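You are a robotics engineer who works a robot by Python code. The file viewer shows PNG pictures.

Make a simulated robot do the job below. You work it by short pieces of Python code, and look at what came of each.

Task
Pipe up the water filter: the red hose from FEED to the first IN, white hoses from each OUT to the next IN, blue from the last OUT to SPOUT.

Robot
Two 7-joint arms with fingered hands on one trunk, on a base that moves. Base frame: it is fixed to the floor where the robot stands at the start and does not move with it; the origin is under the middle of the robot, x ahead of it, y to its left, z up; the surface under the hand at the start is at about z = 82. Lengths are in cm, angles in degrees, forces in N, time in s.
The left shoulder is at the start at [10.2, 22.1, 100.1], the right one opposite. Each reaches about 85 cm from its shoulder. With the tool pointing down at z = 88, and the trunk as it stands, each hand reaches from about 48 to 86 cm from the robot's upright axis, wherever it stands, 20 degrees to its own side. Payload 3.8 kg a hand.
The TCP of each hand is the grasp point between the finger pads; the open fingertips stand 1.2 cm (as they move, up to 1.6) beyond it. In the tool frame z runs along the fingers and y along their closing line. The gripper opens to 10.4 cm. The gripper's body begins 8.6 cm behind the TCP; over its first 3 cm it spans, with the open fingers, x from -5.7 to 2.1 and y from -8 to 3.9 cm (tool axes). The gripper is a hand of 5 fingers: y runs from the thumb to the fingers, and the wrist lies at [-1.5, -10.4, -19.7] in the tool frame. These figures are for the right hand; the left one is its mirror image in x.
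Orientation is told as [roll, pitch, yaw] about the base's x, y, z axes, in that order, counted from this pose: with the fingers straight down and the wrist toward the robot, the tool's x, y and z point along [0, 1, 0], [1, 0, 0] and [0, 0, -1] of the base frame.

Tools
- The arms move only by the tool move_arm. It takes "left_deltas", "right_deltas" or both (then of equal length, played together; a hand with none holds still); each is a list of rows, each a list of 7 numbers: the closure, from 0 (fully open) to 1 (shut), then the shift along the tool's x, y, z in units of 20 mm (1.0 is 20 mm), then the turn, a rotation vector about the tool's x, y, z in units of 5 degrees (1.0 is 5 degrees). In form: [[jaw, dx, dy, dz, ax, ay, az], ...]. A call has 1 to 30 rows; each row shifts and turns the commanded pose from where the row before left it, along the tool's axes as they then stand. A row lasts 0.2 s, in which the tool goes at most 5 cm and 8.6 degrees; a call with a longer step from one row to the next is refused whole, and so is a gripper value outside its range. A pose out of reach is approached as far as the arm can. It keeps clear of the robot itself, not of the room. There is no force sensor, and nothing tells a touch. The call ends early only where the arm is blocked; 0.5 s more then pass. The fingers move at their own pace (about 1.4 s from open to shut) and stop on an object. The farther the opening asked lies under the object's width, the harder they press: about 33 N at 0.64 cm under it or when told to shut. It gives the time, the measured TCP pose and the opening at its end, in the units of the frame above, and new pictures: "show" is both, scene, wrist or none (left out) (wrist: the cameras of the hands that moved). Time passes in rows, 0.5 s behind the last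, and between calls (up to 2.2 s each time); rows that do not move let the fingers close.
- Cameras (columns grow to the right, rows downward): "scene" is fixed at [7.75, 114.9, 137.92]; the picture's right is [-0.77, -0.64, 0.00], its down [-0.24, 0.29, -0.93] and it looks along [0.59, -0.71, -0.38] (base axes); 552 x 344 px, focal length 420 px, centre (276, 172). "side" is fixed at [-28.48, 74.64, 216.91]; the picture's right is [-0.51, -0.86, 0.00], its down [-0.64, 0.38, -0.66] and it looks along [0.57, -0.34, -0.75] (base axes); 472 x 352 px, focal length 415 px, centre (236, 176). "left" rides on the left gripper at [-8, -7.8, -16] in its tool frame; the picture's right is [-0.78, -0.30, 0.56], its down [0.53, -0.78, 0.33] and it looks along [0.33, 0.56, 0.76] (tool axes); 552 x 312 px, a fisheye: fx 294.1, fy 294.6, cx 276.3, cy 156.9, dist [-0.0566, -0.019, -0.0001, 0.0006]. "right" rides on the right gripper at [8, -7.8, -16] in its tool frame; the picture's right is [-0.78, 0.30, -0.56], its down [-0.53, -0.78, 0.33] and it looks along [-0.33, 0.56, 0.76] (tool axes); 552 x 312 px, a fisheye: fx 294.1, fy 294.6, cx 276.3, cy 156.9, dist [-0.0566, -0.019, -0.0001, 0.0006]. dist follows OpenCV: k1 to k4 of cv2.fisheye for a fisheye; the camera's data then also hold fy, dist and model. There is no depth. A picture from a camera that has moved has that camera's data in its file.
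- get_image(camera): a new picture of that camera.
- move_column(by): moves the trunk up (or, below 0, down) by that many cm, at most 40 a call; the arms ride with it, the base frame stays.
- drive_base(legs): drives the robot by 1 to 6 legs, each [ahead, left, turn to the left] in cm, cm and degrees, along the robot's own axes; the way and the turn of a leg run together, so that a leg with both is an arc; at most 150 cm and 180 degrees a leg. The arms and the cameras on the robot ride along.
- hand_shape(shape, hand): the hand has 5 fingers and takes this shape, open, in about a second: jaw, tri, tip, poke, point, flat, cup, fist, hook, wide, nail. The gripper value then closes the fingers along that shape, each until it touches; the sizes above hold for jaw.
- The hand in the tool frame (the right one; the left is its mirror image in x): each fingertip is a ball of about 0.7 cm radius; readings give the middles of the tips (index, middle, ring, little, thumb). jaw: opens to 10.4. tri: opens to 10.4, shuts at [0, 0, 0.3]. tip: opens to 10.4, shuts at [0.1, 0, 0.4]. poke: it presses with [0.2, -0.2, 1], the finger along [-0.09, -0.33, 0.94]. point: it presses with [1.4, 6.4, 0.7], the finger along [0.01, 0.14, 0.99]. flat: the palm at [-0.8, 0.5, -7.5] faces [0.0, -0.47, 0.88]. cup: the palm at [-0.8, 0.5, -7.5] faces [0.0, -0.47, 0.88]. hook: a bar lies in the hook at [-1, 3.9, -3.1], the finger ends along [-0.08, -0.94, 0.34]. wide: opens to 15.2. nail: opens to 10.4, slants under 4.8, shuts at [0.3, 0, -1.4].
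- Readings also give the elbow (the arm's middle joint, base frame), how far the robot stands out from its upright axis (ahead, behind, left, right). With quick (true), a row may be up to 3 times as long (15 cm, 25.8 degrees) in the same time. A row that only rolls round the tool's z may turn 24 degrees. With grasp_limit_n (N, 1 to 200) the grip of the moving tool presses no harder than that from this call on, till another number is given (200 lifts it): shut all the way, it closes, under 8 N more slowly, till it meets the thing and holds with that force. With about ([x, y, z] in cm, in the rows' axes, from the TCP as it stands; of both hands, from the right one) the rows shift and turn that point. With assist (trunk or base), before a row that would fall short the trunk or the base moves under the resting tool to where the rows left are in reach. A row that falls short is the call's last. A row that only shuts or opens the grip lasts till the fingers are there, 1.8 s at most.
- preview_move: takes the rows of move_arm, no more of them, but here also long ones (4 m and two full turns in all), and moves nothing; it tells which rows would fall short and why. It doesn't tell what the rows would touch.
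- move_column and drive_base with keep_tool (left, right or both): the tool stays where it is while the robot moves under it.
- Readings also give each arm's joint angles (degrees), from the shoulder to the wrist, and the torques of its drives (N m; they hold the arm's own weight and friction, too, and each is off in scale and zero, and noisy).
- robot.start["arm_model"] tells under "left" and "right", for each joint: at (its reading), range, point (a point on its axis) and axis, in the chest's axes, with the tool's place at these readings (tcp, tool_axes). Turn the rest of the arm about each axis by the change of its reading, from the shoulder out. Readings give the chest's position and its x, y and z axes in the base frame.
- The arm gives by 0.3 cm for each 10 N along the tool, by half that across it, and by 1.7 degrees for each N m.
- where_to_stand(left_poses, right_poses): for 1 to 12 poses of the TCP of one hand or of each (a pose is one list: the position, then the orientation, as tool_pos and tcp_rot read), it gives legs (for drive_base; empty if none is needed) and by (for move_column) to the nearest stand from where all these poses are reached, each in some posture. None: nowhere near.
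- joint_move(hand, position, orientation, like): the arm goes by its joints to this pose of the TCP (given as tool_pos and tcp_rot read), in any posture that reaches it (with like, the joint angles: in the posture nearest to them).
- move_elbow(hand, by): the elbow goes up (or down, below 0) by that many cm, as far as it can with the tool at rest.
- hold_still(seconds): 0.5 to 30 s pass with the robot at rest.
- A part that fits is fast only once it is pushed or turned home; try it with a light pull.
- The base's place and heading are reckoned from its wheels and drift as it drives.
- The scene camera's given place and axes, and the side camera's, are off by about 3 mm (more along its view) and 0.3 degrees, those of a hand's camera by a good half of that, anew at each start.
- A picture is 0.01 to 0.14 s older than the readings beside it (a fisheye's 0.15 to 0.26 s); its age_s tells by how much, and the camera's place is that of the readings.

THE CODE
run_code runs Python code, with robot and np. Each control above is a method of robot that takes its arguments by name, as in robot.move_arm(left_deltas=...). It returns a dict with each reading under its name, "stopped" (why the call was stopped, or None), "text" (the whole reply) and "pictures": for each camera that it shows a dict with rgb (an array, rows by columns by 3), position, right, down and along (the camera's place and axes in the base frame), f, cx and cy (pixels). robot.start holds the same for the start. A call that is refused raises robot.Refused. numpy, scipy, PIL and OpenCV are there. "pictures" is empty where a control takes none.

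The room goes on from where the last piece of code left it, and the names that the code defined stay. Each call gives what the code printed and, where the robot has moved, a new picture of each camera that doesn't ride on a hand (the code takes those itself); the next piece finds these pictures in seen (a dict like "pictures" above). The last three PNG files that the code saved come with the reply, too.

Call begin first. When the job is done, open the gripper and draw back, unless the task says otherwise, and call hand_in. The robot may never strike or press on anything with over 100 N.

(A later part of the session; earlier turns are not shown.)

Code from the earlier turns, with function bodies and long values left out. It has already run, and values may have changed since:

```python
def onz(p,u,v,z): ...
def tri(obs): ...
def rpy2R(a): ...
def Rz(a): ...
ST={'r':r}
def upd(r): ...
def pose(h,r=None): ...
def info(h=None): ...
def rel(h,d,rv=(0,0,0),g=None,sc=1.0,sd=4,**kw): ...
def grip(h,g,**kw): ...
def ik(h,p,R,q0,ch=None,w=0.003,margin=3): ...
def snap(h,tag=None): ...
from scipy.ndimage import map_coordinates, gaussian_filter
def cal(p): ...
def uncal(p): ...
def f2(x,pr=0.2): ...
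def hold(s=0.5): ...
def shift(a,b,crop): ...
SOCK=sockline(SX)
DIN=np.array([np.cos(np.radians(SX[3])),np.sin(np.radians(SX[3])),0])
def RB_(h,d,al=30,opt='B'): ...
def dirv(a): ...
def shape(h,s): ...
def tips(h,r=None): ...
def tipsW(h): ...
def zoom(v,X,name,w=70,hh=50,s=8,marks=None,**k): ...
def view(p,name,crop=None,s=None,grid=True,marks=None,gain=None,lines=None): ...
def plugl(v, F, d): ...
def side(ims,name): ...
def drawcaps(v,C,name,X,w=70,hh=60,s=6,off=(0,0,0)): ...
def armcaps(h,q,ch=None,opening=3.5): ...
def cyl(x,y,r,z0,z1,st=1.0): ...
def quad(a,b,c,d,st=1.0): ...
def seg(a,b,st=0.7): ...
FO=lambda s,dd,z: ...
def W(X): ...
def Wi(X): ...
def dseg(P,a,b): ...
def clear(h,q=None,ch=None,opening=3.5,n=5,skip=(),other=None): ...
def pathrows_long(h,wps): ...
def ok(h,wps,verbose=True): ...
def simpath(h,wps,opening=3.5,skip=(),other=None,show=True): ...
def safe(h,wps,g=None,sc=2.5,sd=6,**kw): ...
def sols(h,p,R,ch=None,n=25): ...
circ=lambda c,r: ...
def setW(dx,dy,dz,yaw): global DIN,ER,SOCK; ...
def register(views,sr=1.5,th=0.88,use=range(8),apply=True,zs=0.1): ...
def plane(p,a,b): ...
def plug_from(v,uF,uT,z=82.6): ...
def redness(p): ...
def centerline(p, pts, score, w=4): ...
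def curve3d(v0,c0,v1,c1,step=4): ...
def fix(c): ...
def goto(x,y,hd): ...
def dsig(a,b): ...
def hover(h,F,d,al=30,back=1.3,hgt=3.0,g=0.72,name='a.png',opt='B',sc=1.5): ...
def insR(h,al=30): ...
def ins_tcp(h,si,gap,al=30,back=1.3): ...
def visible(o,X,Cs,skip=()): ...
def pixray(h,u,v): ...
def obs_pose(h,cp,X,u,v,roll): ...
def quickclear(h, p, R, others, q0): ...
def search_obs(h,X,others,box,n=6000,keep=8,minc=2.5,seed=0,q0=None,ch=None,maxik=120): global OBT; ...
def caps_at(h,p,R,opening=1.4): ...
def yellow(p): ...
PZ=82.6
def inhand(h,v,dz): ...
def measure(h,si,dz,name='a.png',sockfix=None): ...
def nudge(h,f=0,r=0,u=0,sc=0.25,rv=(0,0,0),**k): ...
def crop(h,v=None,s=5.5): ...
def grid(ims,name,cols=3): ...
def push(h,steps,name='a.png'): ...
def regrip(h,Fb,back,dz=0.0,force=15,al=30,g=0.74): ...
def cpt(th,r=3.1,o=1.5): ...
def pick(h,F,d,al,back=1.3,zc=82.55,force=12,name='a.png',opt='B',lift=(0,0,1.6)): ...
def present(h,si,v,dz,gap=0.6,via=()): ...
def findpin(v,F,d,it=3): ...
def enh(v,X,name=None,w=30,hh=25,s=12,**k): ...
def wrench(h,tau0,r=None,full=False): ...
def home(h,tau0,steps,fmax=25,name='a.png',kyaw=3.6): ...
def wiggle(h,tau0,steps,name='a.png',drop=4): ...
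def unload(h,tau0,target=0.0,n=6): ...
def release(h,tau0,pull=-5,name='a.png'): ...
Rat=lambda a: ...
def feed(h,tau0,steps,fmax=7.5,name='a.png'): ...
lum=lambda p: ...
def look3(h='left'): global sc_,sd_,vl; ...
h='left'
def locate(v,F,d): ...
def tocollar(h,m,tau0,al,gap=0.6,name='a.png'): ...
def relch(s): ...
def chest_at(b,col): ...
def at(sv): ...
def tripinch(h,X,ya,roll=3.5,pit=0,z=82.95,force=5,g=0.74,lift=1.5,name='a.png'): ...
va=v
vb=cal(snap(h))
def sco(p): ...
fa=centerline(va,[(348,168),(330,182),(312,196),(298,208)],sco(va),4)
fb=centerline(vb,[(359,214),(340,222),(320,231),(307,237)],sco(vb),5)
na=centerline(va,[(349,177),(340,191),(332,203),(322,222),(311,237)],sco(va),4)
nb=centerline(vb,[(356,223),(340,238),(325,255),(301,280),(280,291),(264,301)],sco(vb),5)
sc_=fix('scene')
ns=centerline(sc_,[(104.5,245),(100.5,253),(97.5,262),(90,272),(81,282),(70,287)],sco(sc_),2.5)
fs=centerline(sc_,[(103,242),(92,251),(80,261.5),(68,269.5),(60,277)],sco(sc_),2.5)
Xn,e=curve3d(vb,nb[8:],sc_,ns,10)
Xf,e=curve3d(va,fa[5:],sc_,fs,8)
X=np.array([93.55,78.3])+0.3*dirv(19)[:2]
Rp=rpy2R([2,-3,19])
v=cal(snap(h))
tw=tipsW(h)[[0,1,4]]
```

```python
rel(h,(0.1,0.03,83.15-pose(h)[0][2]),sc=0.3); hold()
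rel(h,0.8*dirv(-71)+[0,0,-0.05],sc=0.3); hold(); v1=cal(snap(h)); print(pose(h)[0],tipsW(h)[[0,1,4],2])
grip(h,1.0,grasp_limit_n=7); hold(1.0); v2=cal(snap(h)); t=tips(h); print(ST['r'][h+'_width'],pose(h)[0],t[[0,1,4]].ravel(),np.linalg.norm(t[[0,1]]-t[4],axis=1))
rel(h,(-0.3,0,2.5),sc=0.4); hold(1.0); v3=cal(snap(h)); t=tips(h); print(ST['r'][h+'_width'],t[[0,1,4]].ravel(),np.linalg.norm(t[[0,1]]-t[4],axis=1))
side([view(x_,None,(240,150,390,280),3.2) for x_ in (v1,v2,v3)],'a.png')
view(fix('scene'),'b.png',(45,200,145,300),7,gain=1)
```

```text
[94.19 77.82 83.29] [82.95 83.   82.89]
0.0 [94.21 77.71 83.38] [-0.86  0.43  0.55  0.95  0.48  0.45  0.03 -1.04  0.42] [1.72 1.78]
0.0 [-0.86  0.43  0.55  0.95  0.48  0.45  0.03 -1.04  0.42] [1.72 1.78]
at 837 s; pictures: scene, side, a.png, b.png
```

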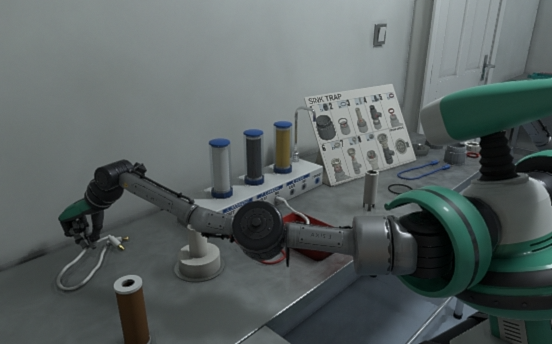

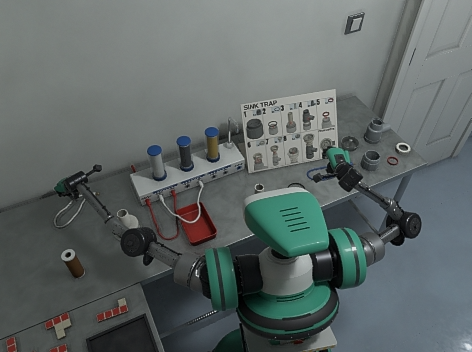

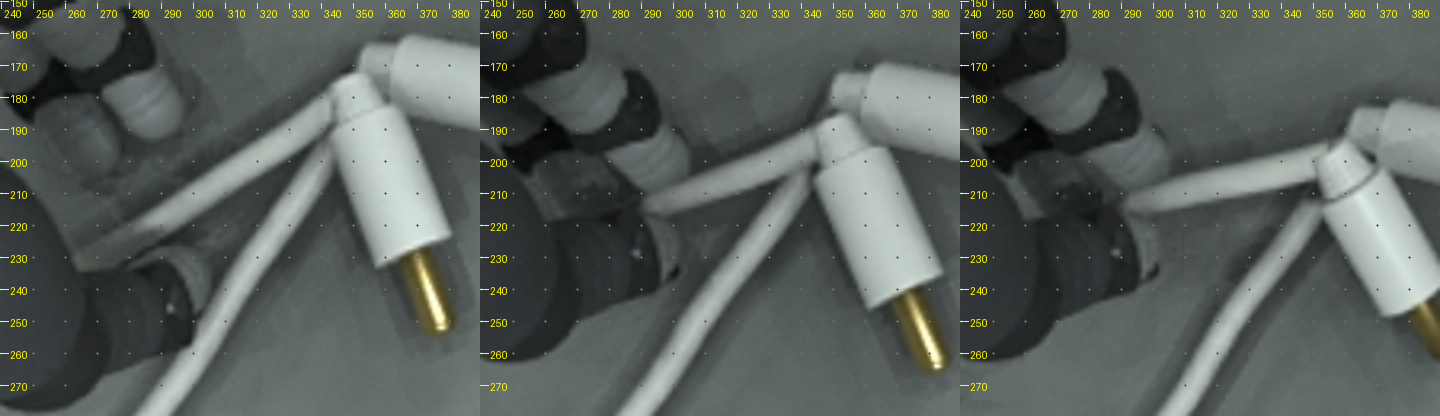

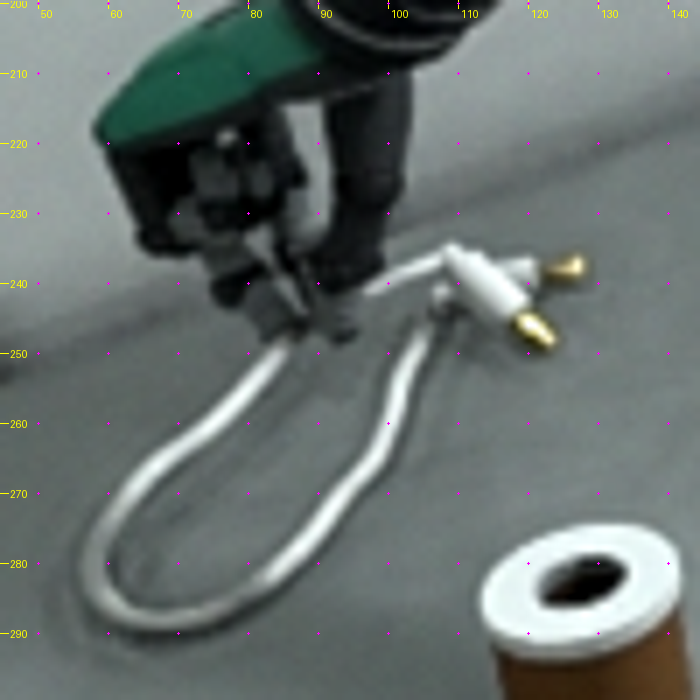

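```python
def gripok(h,th=1.5):
    t=tips(h); dd=np.linalg.norm(t[[0,1]]-t[4],axis=1); print(pose(h)[0],dd); return dd.min()>th
ims=[]
for p_,rp in (((92.5,78,90),(0,-7,18)),((90.5,78,96),(0,-14,15)),((89,78,103),(0,-20,12)),((87.5,78,110),(0,-26,10))):
    safe(h,[(np.array(p_,float),rpy2R(list(rp)))],sc=0.7,sd=3); hold(); g_=gripok(h)
    ims.append(view(fix('scene'),None,(30,110,170,300),2.6,gain=1))
    if not g_: break
side(ims,'a.png'); view(snap(h),'b.png',s=2)
```

```text
[92.35 78.07 90.06] [1.72 1.78]
[90.54 78.04 95.88] [1.72 1.78]
[ 88.98  78.05 103.24] [1.72 1.78]
[ 87.57  77.98 109.82] [1.72 1.78]
at 852 s; pictures: scene, side, a.png, b.png
```

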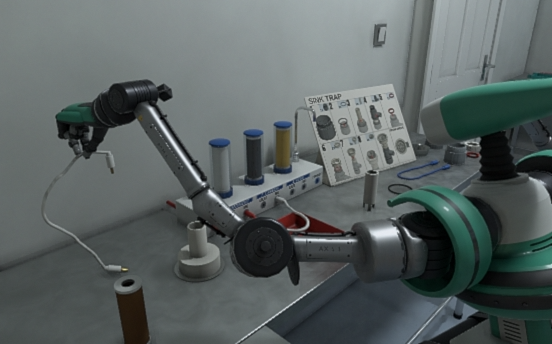

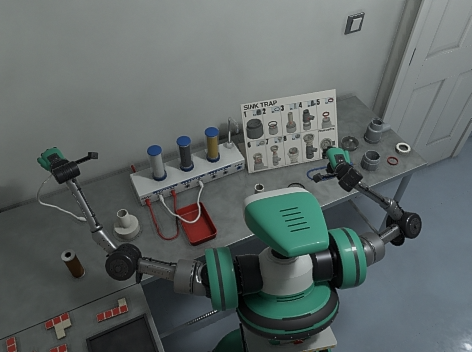

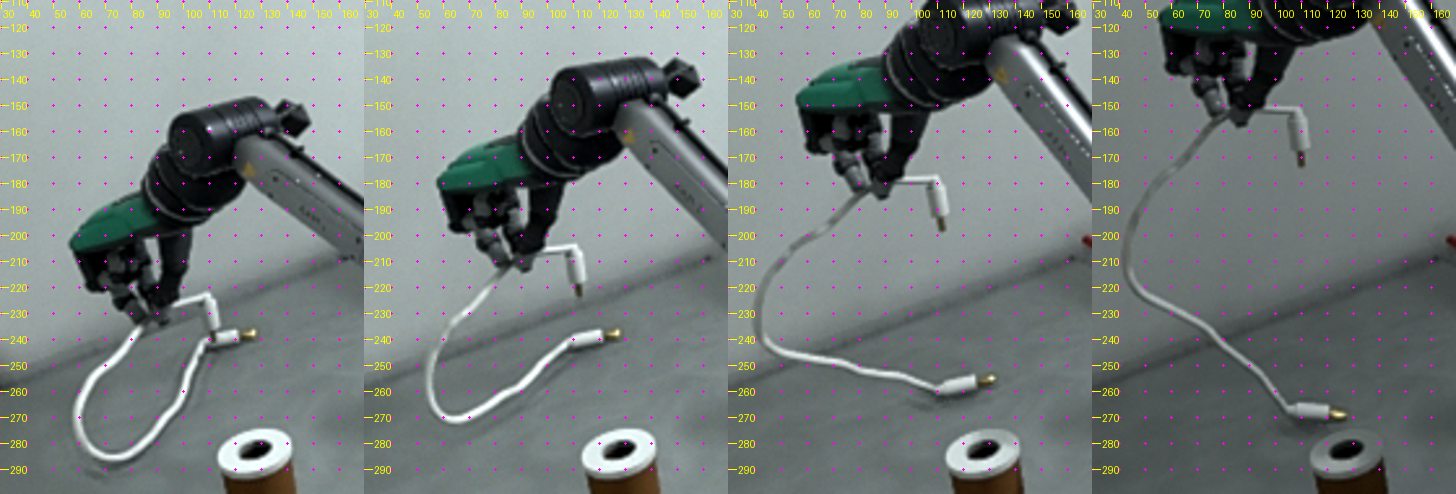

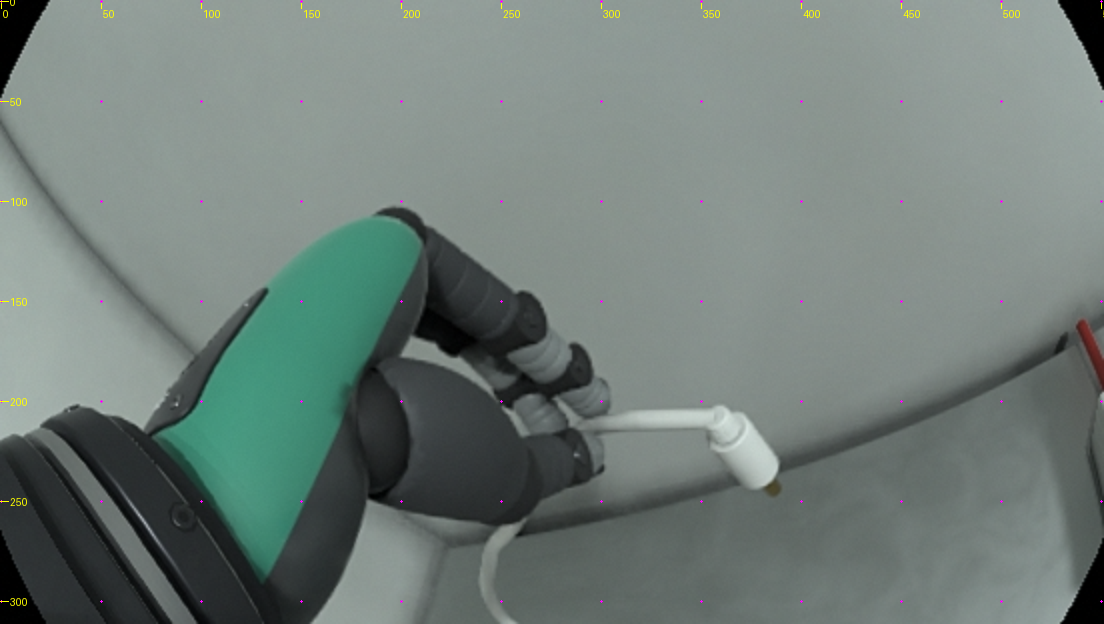

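```python
safe(h,[(np.array([82,77,119.]),rpy2R([0,-32,8]))],sc=0.7,sd=3); hold(); gripok(h)
r=upd(robot.move_column(by=13)); print(r['stopped'],r['chest position']); hold(1.5); gripok(h)
sc_=fix('scene'); sd_=fix('side'); side([view(sc_,None,(30,30,200,300),3.2,gain=1),view(sd_,None,(10,90,140,260),5,gain=1)],'a.png')
for hh,b,qq in (('left',(7,8,-4),[66,25,-58,80,13,-105,128]),('left',(7,-2,-4),[66,25,-58,80,13,-105,128]),('right',(7,34,-4),[66,25,-58,80,13,-105,128])):
    ch=chest_at(b,10)
    for si in (3,5,6,7):
        for al in (24,32):
            q,e=ik(hh,np.r_[SOCK[si][:2],84.8]-1.8*DIN,RB_(hh,DIN,al),np.array(qq,float),ch)
            print(hh,b,si,al,round(e,1),q.round(),[c for c in clear(hh,q,ch,n=14,opening=1.4) if c[2] not in('box','table')][:3])
```

```text
[ 81.95  76.91 119.14] [1.72 1.78]
None [11.05, 31.3, 113.81]
[ 82.1   76.91 132.01] [1.72 1.78]
left (7, 8, -4) 3 24 0.0 [ 66.  34. -54.  76.  16. -97. 123.] [(2.5, 'curl', 'tray'), (3.0, 'palm2', 'tray'), (3.8, 'cam', 'hous')]
left (7, 8, -4) 3 32 0.0 [ 62.  37. -54.  83.  12. -93. 130.] [(1.8, 'palm2', 'tray'), (1.9, 'curl', 'tray'), (2.9, 'curl2', 'tray')]
left (7, 8, -4) 5 24 0.0 [  69.   19.  -58.   72.   12. -104.  130.] [(2.4, 'cam', 'spout'), (3.7, 'cam', 'hous'), (4.2, 'strut', 'spout')]
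left (7, 8, -4) 5 32 0.0 [  66.   23.  -59.   78.    8. -102.  136.] [(3.9, 'wrist', 'tube'), (4.2, 'fore', 'tube'), (4.4, 'cam', 'spout')]
left (7, 8, -4) 6 24 0.0 [  71.   11.  -60.   66.   11. -106.  132.] [(1.0, 'cam', 'spout'), (2.5, 'strut', 'spout'), (4.7, 'fore', 'tube')]
left (7, 8, -4) 6 32 0.0 [  67.   15.  -61.   73.    6. -104.  139.] [(3.4, 'cam', 'spout'), (3.4, 'fore', 'tube'), (4.8, 'base', 'tube')]
left (7, 8, -4) 7 24 0.0 [  73.    1.  -61.   55.   10. -106.  135.] [(1.0, 'th2', 'card'), (2.1, 'th1', 'card'), (4.3, 'idx2', 'card')]
left (7, 8, -4) 7 32 0.0 [  70.    4.  -63.   63.    5. -105.  141.] [(1.0, 'th2', 'card'), (2.5, 'th1', 'card'), (3.7, 'fore', 'tube')]
left (7, -2, -4) 3 24 0.0 [ 64.  45. -50.  76.  20. -88. 117.] [(2.5, 'curl', 'tray'), (3.0, 'palm2', 'tray'), (3.8, 'cam', 'hous')]
left (7, -2, -4) 3 32 0.0 [ 59.  48. -50.  82.  17. -83. 125.] [(1.8, 'palm2', 'tray'), (1.9, 'curl', 'tray'), (2.9, 'curl2', 'tray')]
left (7, -2, -4) 5 24 0.0 [ 65.  33. -54.  79.  16. -99. 125.] [(2.4, 'cam', 'spout'), (3.7, 'cam', 'hous'), (4.2, 'strut', 'spout')]
left (7, -2, -4) 5 32 0.0 [ 62.  36. -54.  85.  12. -96. 132.] [(4.0, 'wrist', 'tube'), (4.1, 'fore', 'tube'), (4.4, 'cam', 'spout')]
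left (7, -2, -4) 6 24 0.0 [  67.   27.  -56.   77.   14. -103.  128.] [(1.0, 'cam', 'spout'), (2.5, 'strut', 'spout'), (4.4, 'fore', 'tube')]
left (7, -2, -4) 6 32 0.0 [  63.   30.  -57.   83.    9. -100.  135.] [(3.3, 'fore', 'tube'), (3.4, 'cam', 'spout'), (4.8, 'base', 'tube')]
left (7, -2, -4) 7 24 0.0 [  69.   18.  -59.   73.   12. -107.  131.] [(1.0, 'th2', 'card'), (2.1, 'th1', 'card'), (4.3, 'idx2', 'card')]
left (7, -2, -4) 7 32 0.0 [  65.   21.  -59.   79.    7. -104.  138.] [(1.0, 'th2', 'card'), (2.5, 'th1', 'card'), (3.5, 'fore', 'tube')]
right (7, 34, -4) 3 24 3.3 [ 88. -20. -90.  27.  40. -89. 147.] [(2.2, 'curl', 'tray'), (2.7, 'curl2', 'tray'), (2.7, 'palm2', 'tray')]
right (7, 34, -4) 3 32 2.4 [ 86. -20. -90.  29.  34. -89. 153.] [(1.7, 'palm2', 'tray'), (1.8, 'curl', 'tray'), (2.1, 'curl2', 'tray')]
right (7, 34, -4) 5 24 0.0 [  78.   -9.  -61.   37.   10. -100.  135.] [(2.1, 'cam', 'hous'), (3.6, 'strut', 'hous'), (5.0, 'idx1', 'hous')]
right (7, 34, -4) 5 32 0.0 [  74.   -4.  -63.   49.    5. -100.  142.] [(4.7, 'cam', 'hous'), (5.3, 'idx2', 'hous')]
right (7, 34, -4) 6 24 0.0 [  75.    2.  -60.   52.   10. -103.  133.] [(3.7, 'cam', 'hous'), (5.2, 'strut', 'hous'), (5.2, 'th2', 'hous')]
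right (7, 34, -4) 6 32 0.0 [  71.    6.  -62.   61.    6. -102.  140.] [(5.2, 'th2', 'hous'), (5.6, 'fore', 'tube')]
right (7, 34, -4) 7 24 0.0 [  72.   13.  -59.   62.   11. -103.  130.] [(1.1, 'idx2', 'card'), (1.6, 'idx1', 'card'), (2.1, 'cam', 'hous')]
right (7, 34, -4) 7 32 0.0 [  68.   16.  -60.   69.    7. -101.  137.] [(1.1, 'idx2', 'card'), (1.9, 'idx1', 'card'), (3.1, 'curl', 'card')]
at 863 s; pictures: scene, side, a.png
```

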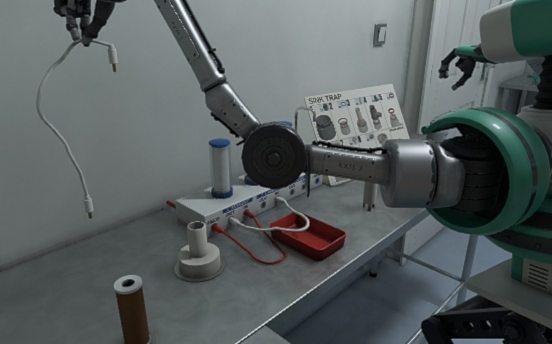

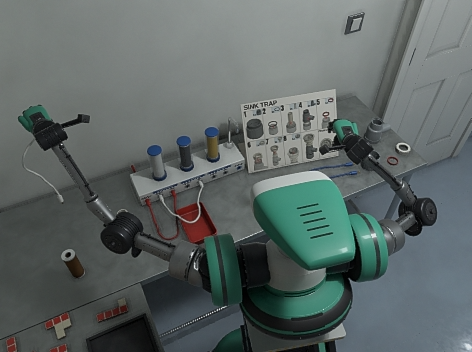

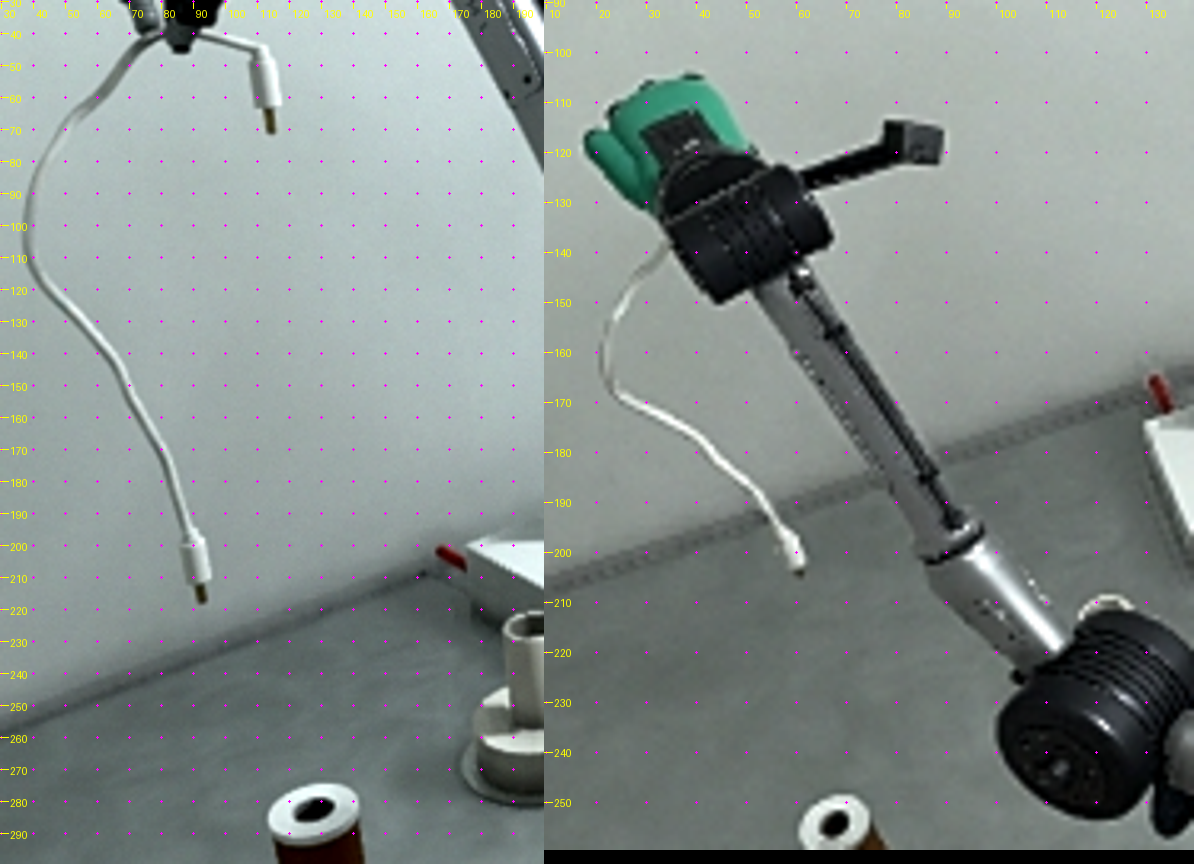

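```python
p0,R0=pose(h)
for n,a,b in (('tip',(92.5,217),(60.7,204.5)),('knee',(38.5,108),(22,165)),('short tip',(114,70.5),None)):
    if b: X,e=tri([(sc_,*a),(sd_,*b)]); print(n,X,e,X-p0,Rz(-8)@(X-p0))
wps=[(np.array([74,70,135.]),rpy2R([0,-32,0])),(np.array([69,52,135.]),rpy2R([0,-30,-10]))]
simpath(h,wps); safe(h,wps,sc=1.2,sd=3); hold(1.0); gripok(h); info()
```

```text
tip [79.98 82.17 99.02] [1.21, 0.67] [ -2.12   5.26 -32.99] [ -1.36   5.5  -32.99]
knee [ 81.34  87.06 121.08] [1.38, 0.72] [ -0.76  10.15 -10.93] [  0.66  10.16 -10.93]
[ 74.  70. 135.] q [ 94.  62.  -7.  82.  43. -96.   1.] err 0.0 [(20.6, 'idx2', 'wall'), (20.8, 'idx1', 'wall'), (22.5, 'curl', 'wall'), (24.0, 'elbow', 'cart')]
[ 69.  52. 135.] q [  96.   50.  -13.  100.   45. -109.   18.] err 0.0 [(23.8, 'elbow', 'cart'), (24.1, 'elbow', 'fit'), (25.2, 'upper', 'cart'), (26.3, 'upper', 'fit')]
[ 69.07  52.12 135.07] [1.72 1.78]
left pos [69.07, 52.12, 135.07] rot [0.2, -30.0, -9.8] w 0.0 q [98.3, 54.7, -17.8, 99.9, 49.8, -105.9, 20.4] elb [46.71, 66.66, 115.77]
right pos [45.34, -8.75, 116.63] rot [0.0, -29.6, -25.6] w 3.43 q [58.5, 60.3, -10.3, 138.2, 46.2, -97.0, 47.0] elb [10.69, -18.96, 105.46]
base [9.73, 31.85, -19.8] chest [11.01, 31.29, 113.83] t 872.7
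at 873 s; pictures: scene, side
```

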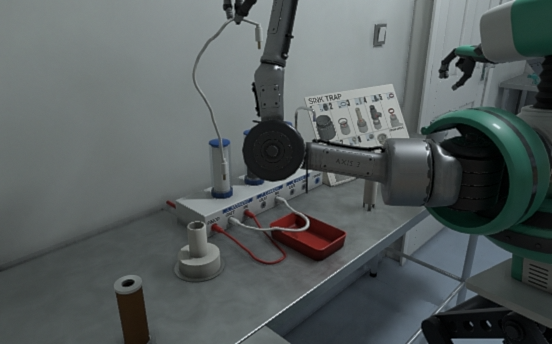

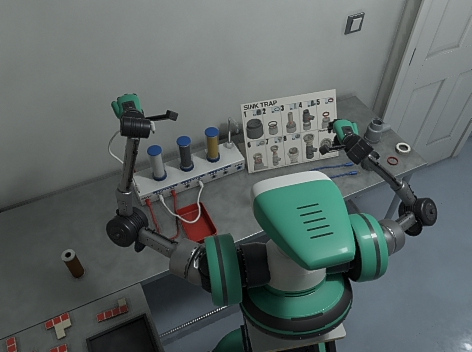

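```python
goto(7,2,-4); hold(1.5); gripok(h); info()
vl=cal(snap(h)); view(vl,'b.png',s=2)
```

```text
base [6.59, 2.39, -4.2] [51.7, 36.0, 52.9, 55.2]
[ 58.54  38.04 135.15] [1.69 1.8 ]
left pos [58.54, 38.04, 135.15] rot [0.1, -30.1, 5.8] w 0.0 q [98.3, 54.8, -17.8, 99.9, 49.8, -105.9, 20.4] elb [33.08, 46.06, 115.88]
right pos [52.11, -27.05, 116.73] rot [-0.1, -29.6, -10.0] w 3.43 q [58.6, 60.3, -10.4, 138.2, 46.3, -97.2, 47.0] elb [21.72, -45.96, 105.82]
base [6.59, 2.4, -4.3] chest [8.11, 2.39, 113.93] t 880.1
at 880 s; pictures: scene, side, b.png
```

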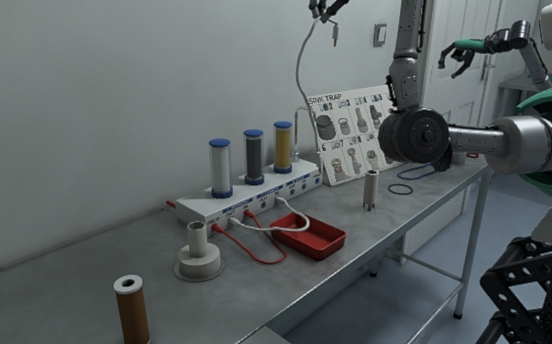

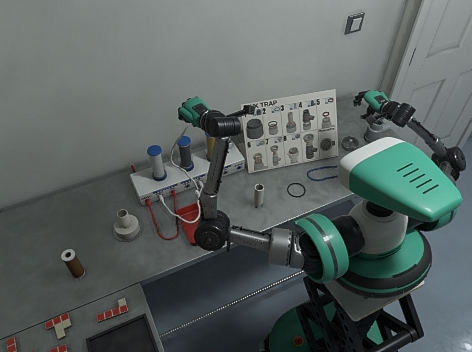

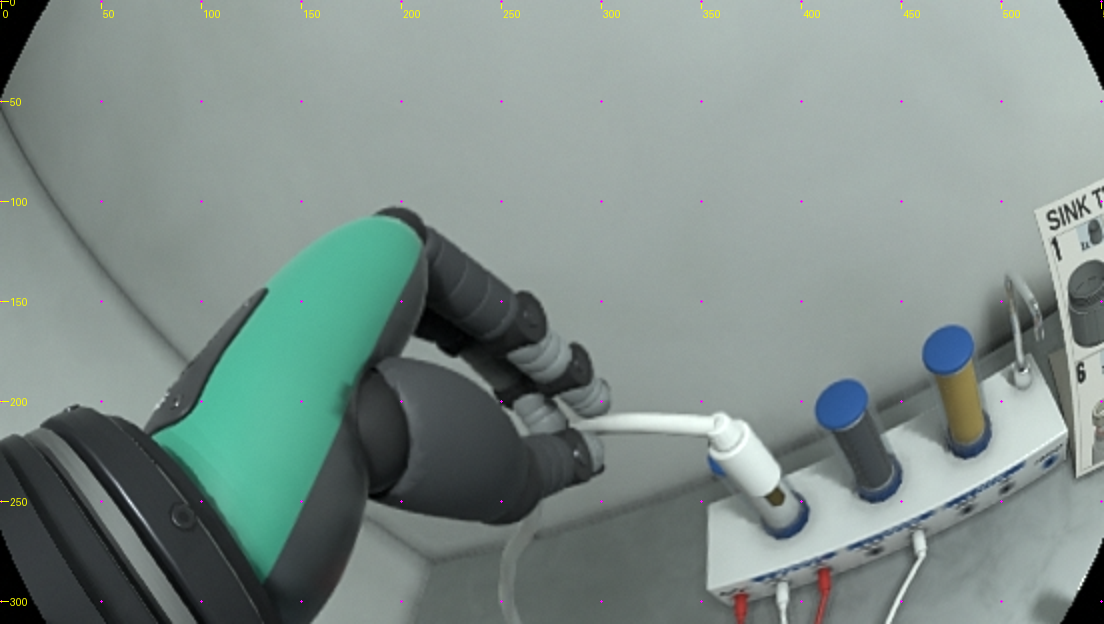

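```python
register([vl],use=[3,5,6,7],sr=1.5,th=0.8)
Ra=rpy2R([-15,-20,62])
wps=[(np.array([64,30,128.]),rpy2R([-5,-28,30])),(np.array([72,20,123.]),Ra)]
simpath(h,wps+[(np.array([76,17,116.]),Ra),(np.array([68,26,103.]),rpy2R([-8,-10,68])),(np.array([70.5,37.2,88.]),rpy2R([0,0,75]))]); print(ok(h,wps))
```

```text
sockets [3, 5, 6, 7] x [-0.75  0.51 -0.01  0.2 ] rms 0.08
[ 64.  30. 128.] q [  97.   46.  -38.  105.   29. -112.   50.] err 0.0 [(24.8, 'elbow', 'tray'), (27.5, 'upper', 'tray'), (28.2, 'idx2', 'hous'), (28.7, 'fore', 'tray')]
[ 72.  20. 123.] q [ 123.   26.  -86.   74.   44. -112.   96.] err 0.0 [(19.0, 'th2', 'spout'), (19.2, 'th2', 'hous'), (20.1, 'idx2', 'hous'), (27.5, 'elbow', 'tray')]
[ 76.  17. 116.] q [ 116.   20.  -89.   67.   42. -106.  101.] err 0.0 [(10.6, 'th2', 'spout'), (11.9, 'th2', 'hous'), (12.4, 'idx2', 'hous')]
[ 68.  26. 103.] q [ 107.   43.  -89.   94.   50. -112.  114.] err 0.0 [(8.3, 'idx2', 'hous'), (8.7, 'th2', 'hous'), (9.5, 'th2', 'spout'), (10.6, 'idx1', 'hous')]
[70.5 37.2 88. ] q [ 94.  47. -92.  74.  53. -95. 107.] err 0.0 [(3.3, 'cam', 'hous'), (3.6, 'th2', 'tray'), (4.4, 'idx2', 'tray'), (5.4, 'strut', 'hous')]
True
at 883 s; pictures: scene, side
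```

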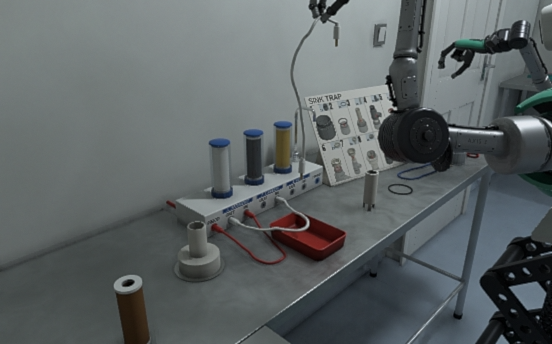

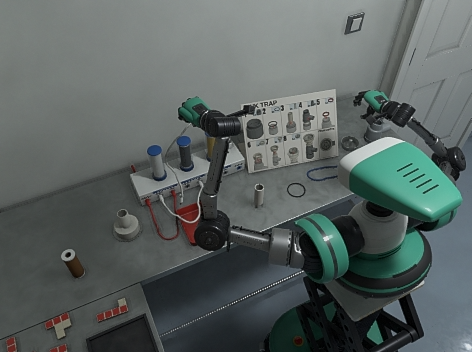

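```python
hold(4)
wps=[(np.array([64,30,129.]),rpy2R([-5,-28,30])),(np.array([71,20,124.]),Ra)]
safe(h,wps,sc=0.7,sd=2.5); hold(6); gripok(h)
sc_=fix('scene'); sd_=fix('side'); vl=cal(snap(h))
side([view(sc_,None,(240,20,390,230),4.2,gain=1),view(sd_,None,(170,70,290,230),5.5,gain=1)],'a.png'); view(vl,'b.png',s=2.2)
```

```text
[ 70.77  19.93 124.07] [1.7  1.71]
at 906 s; pictures: scene, side, a.png, b.png
```

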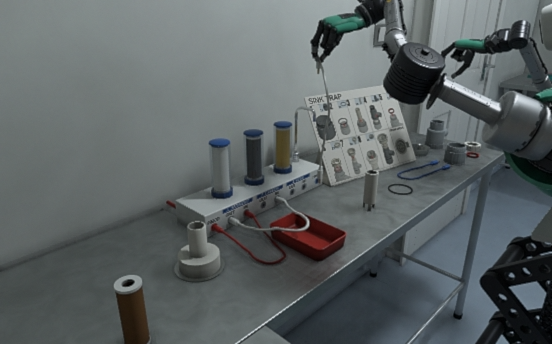

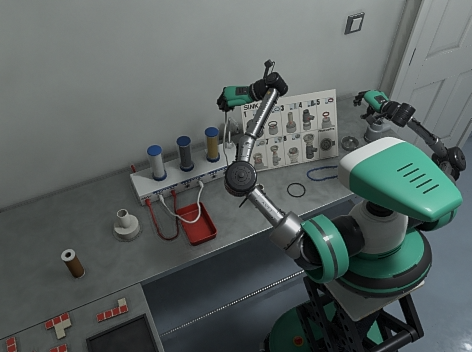

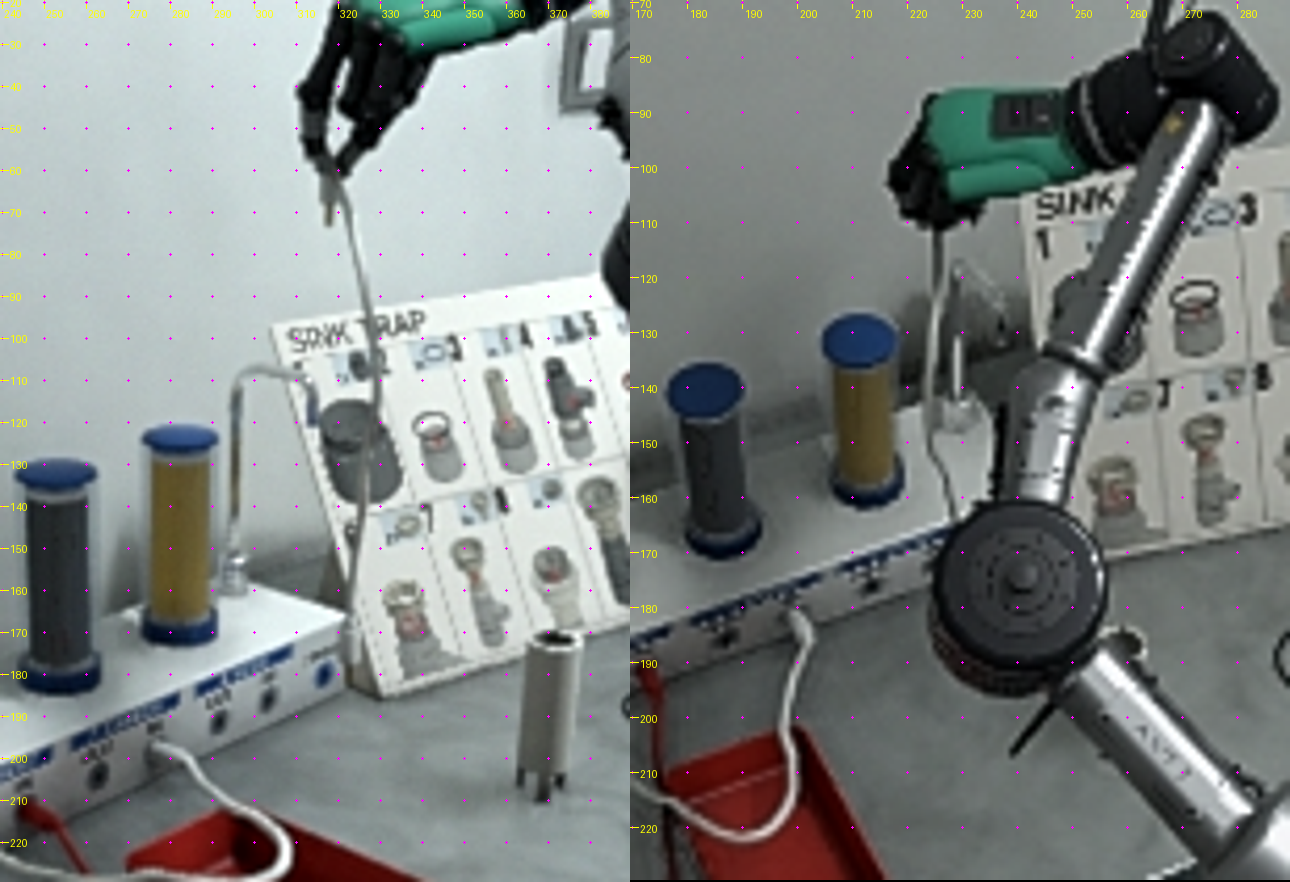

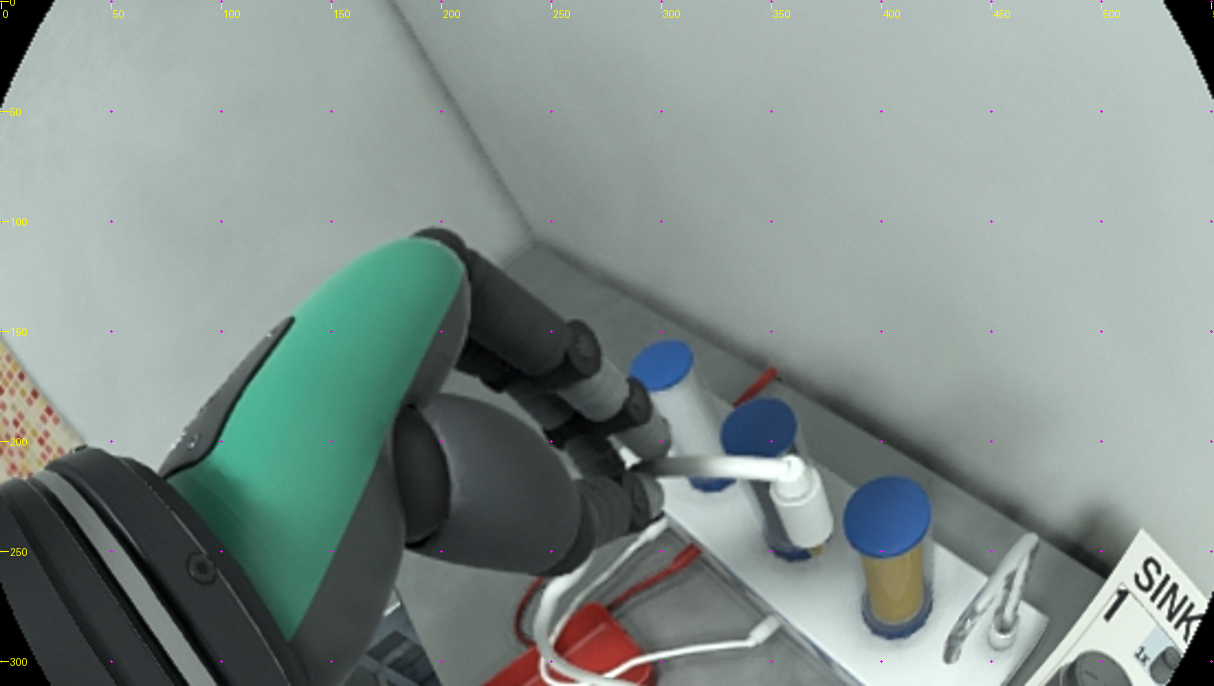

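```python
zoom(sc_,(323,175),'c.png',25,20,14,gain=1)
for z in (88,89,90,91): print(z,onz(sc_,323,183,z)-pose(h)[0])
wps=[(np.array([75.5,17.5,119.]),Ra)]
simpath(h,wps); safe(h,wps,sc=0.4,sd=2.5); hold(4); gripok(h)
sc_=fix('scene'); sd_=fix('side'); vl=cal(snap(h))
side([view(sc_,None,(260,140,350,220),8,gain=1),view(sd_,None,(190,130,270,210),8,gain=1)],'a.png')
```

```text
88 [ -3.11  -0.2  -36.07]
89 [ -4.33   1.72 -35.07]
90 [ -5.56   3.63 -34.07]
91 [ -6.79   5.55 -33.07]
[ 75.5  17.5 119. ] q [ 117.   20.  -84.   67.   39. -108.   97.] err 0.0 [(13.7, 'th2', 'spout'), (14.6, 'th2', 'hous'), (15.4, 'idx2', 'hous')]
[ 75.53  17.68 118.78] [1.7  1.71]
at 916 s; pictures: scene, side, c.png, a.png
```

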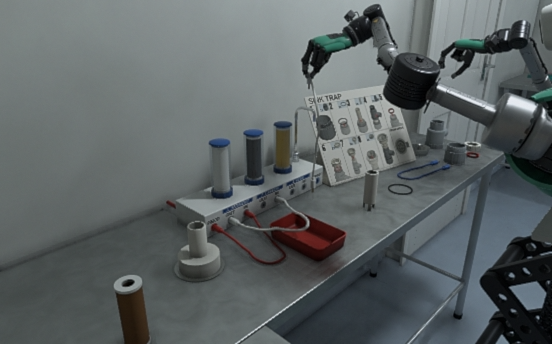

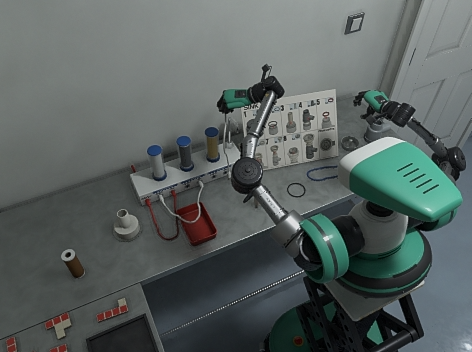

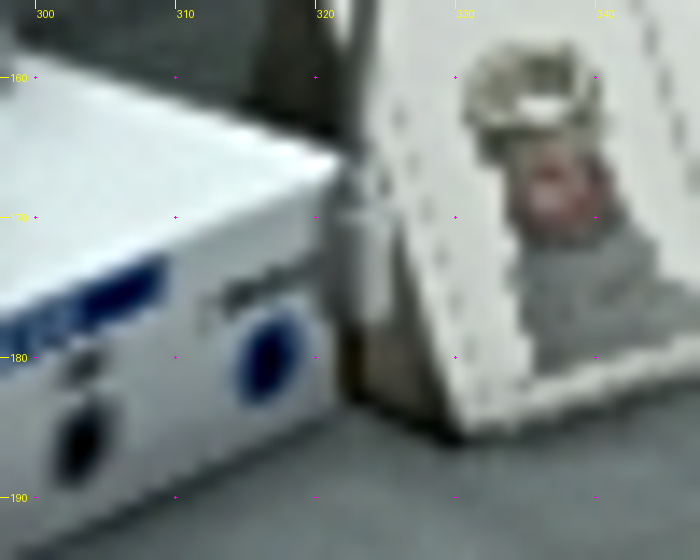

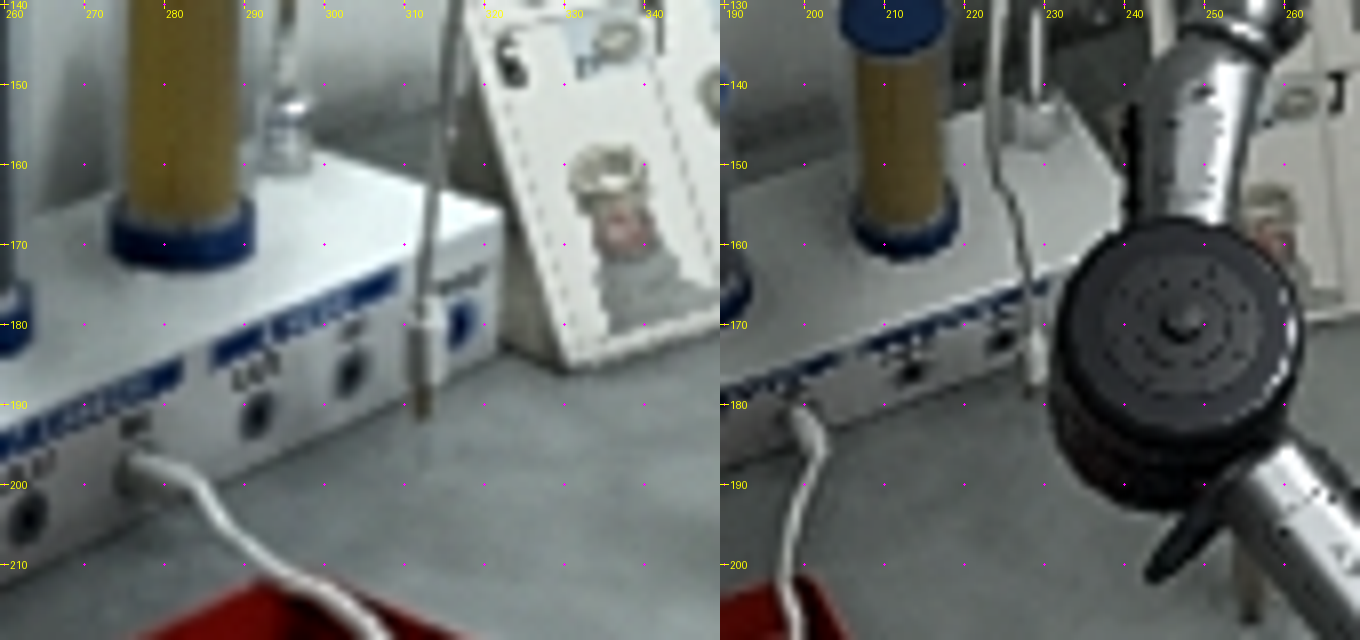

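```python
X,e=tri([(sc_,312.3,191.5),(sd_,228.2,179)]); p=pose(h)[0]; print(X,e,X-p)
tgt=np.array([73.0,18.3,82.1])-(X-p); print(tgt)
wps=[(tgt+[0,0,1.2],Ra)]
safe(h,wps,sc=0.3,sd=2.5); hold(2)
wps=[(tgt+[-0.5,0.1,-0.3],Ra),(tgt+[-5,1.0,-2.5],Ra),(tgt+[-8,2.5,-7],rpy2R([-12,-17,66]))]
simpath(h,wps); safe(h,wps,sc=0.5,sd=2.5); hold(1); gripok(h)
def look4(c1=(250,110,390,230),c2=(180,130,280,230)):
    global sc_,sd_,vl
    sc_=fix('scene'); sd_=fix('side'); vl=cal(snap(h))
    side([view(sc_,None,c1,700/(c1[3]-c1[1]),gain=1),view(sd_,None,c2,700/(c2[3]-c2[1]),gain=1)],'a.png'); view(vl,'b.png',s=2.2)
look4()
```

```text
[71.95 18.8  83.63] [0.02, 0.01] [ -3.58   1.12 -35.15]
[ 76.58  17.18 117.25]
[ 76.08  17.28 116.95] q [ 114.   20.  -84.   67.   38. -108.   98.] err 0.0 [(11.6, 'th2', 'spout'), (12.6, 'th2', 'hous'), (13.3, 'idx2', 'hous')]
[ 71.58  18.18 114.75] q [ 117.   29.  -89.   84.   44. -112.  107.] err 0.0 [(11.5, 'th2', 'spout'), (12.5, 'idx2', 'hous'), (12.8, 'th2', 'hous')]
[ 68.58  19.68 110.25] q [ 122.   32. -101.   91.   57. -112.  118.] err 0.0 [(11.1, 'idx2', 'hous'), (11.3, 'th2', 'spout'), (12.1, 'th2', 'hous')]
[ 68.73  19.54 110.23] [1.78 1.71]
at 927 s; pictures: scene, side, a.png, b.png
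```

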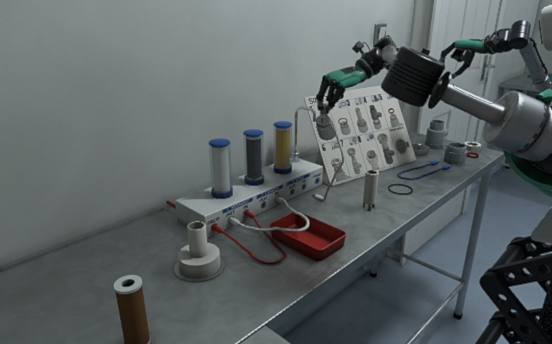

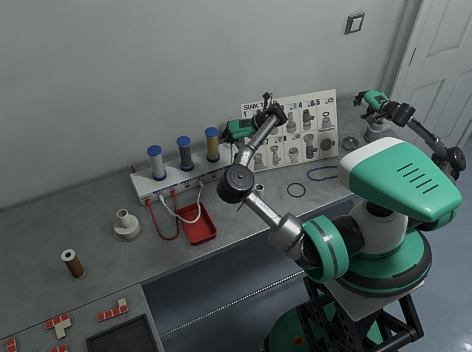

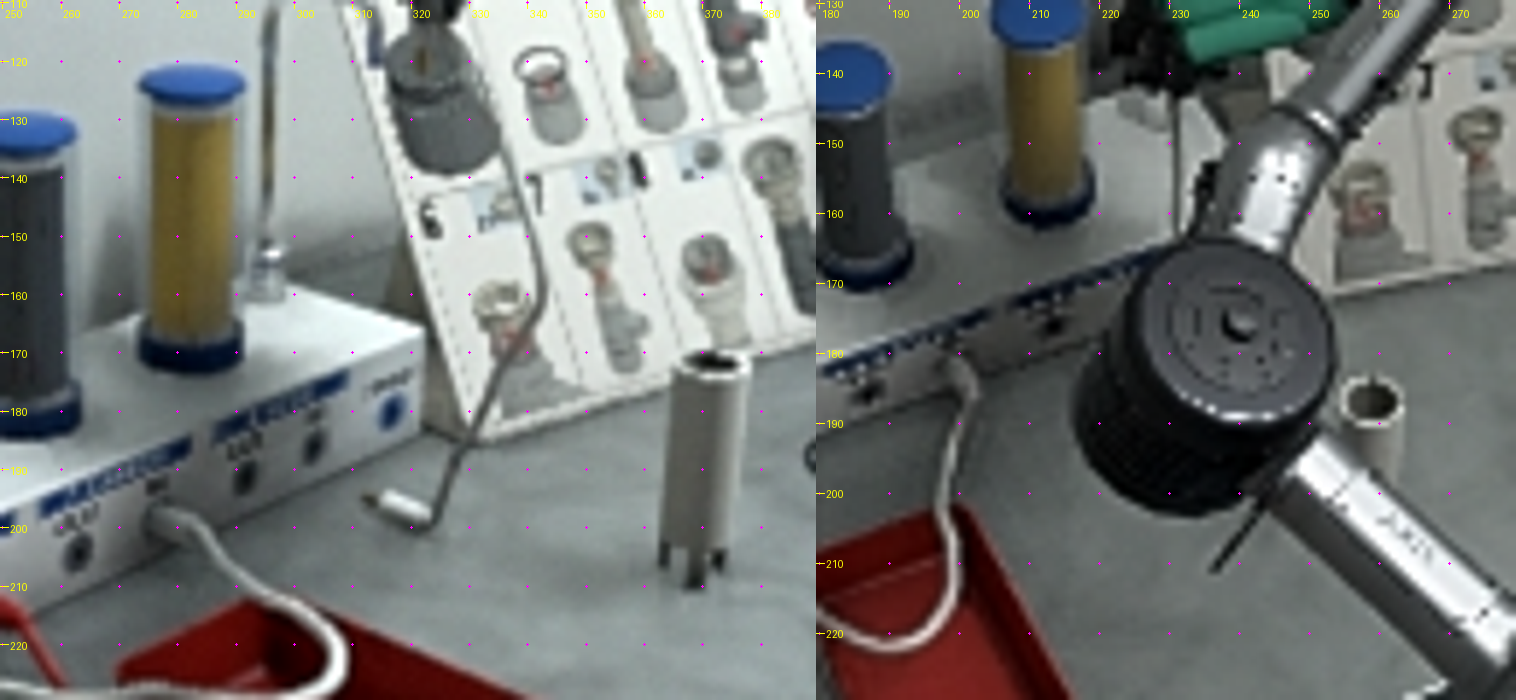

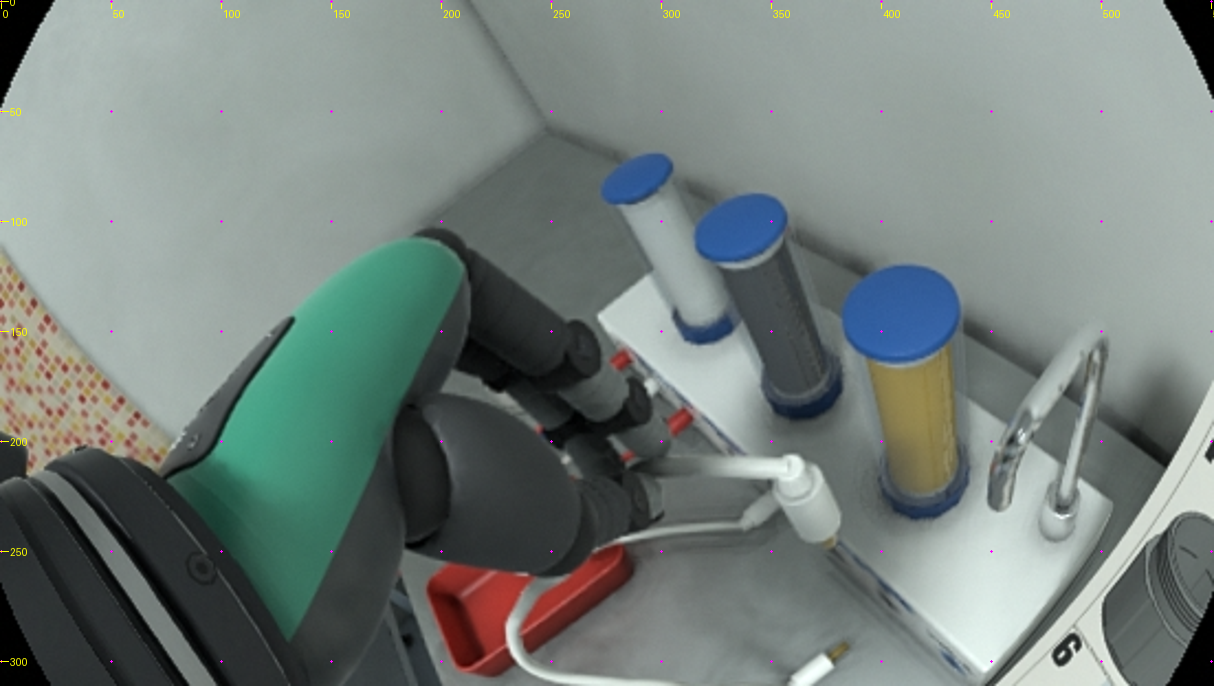

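```python
print('Y tip',onz(sc_,312,195,PZ),'collar',onz(sc_,323,199.5,PZ))
wps=[(np.array([65.5,25,104.]),rpy2R([-10,-14,68])),(np.array([66,31,98.]),rpy2R([-6,-8,72]))]
simpath(h,wps); safe(h,wps,sc=0.6,sd=2.5); hold(1); gripok(h)
look4()
```

```text
Y tip [71.82 19.08 82.6 ] collar [67.52 19.53 82.6 ]
[ 65.5  25.  104. ] q [ 122.   43. -106.  102.   59. -109.  124.] err 0.0 [(11.4, 'idx2', 'hous'), (12.2, 'th2', 'hous'), (13.0, 'idx1', 'hous'), (13.7, 'th2', 'tube')]
[66. 31. 98.] q [ 117.   50. -109.   98.   60. -103.  121.] err 0.0 [(11.8, 'idx2', 'tray'), (12.0, 'idx1', 'hous'), (12.1, 'cam', 'hous'), (12.6, 'idx2', 'hous')]
[65.87 31.17 98.03] [1.78 1.71]
at 937 s; pictures: scene, side, a.png, b.png
```

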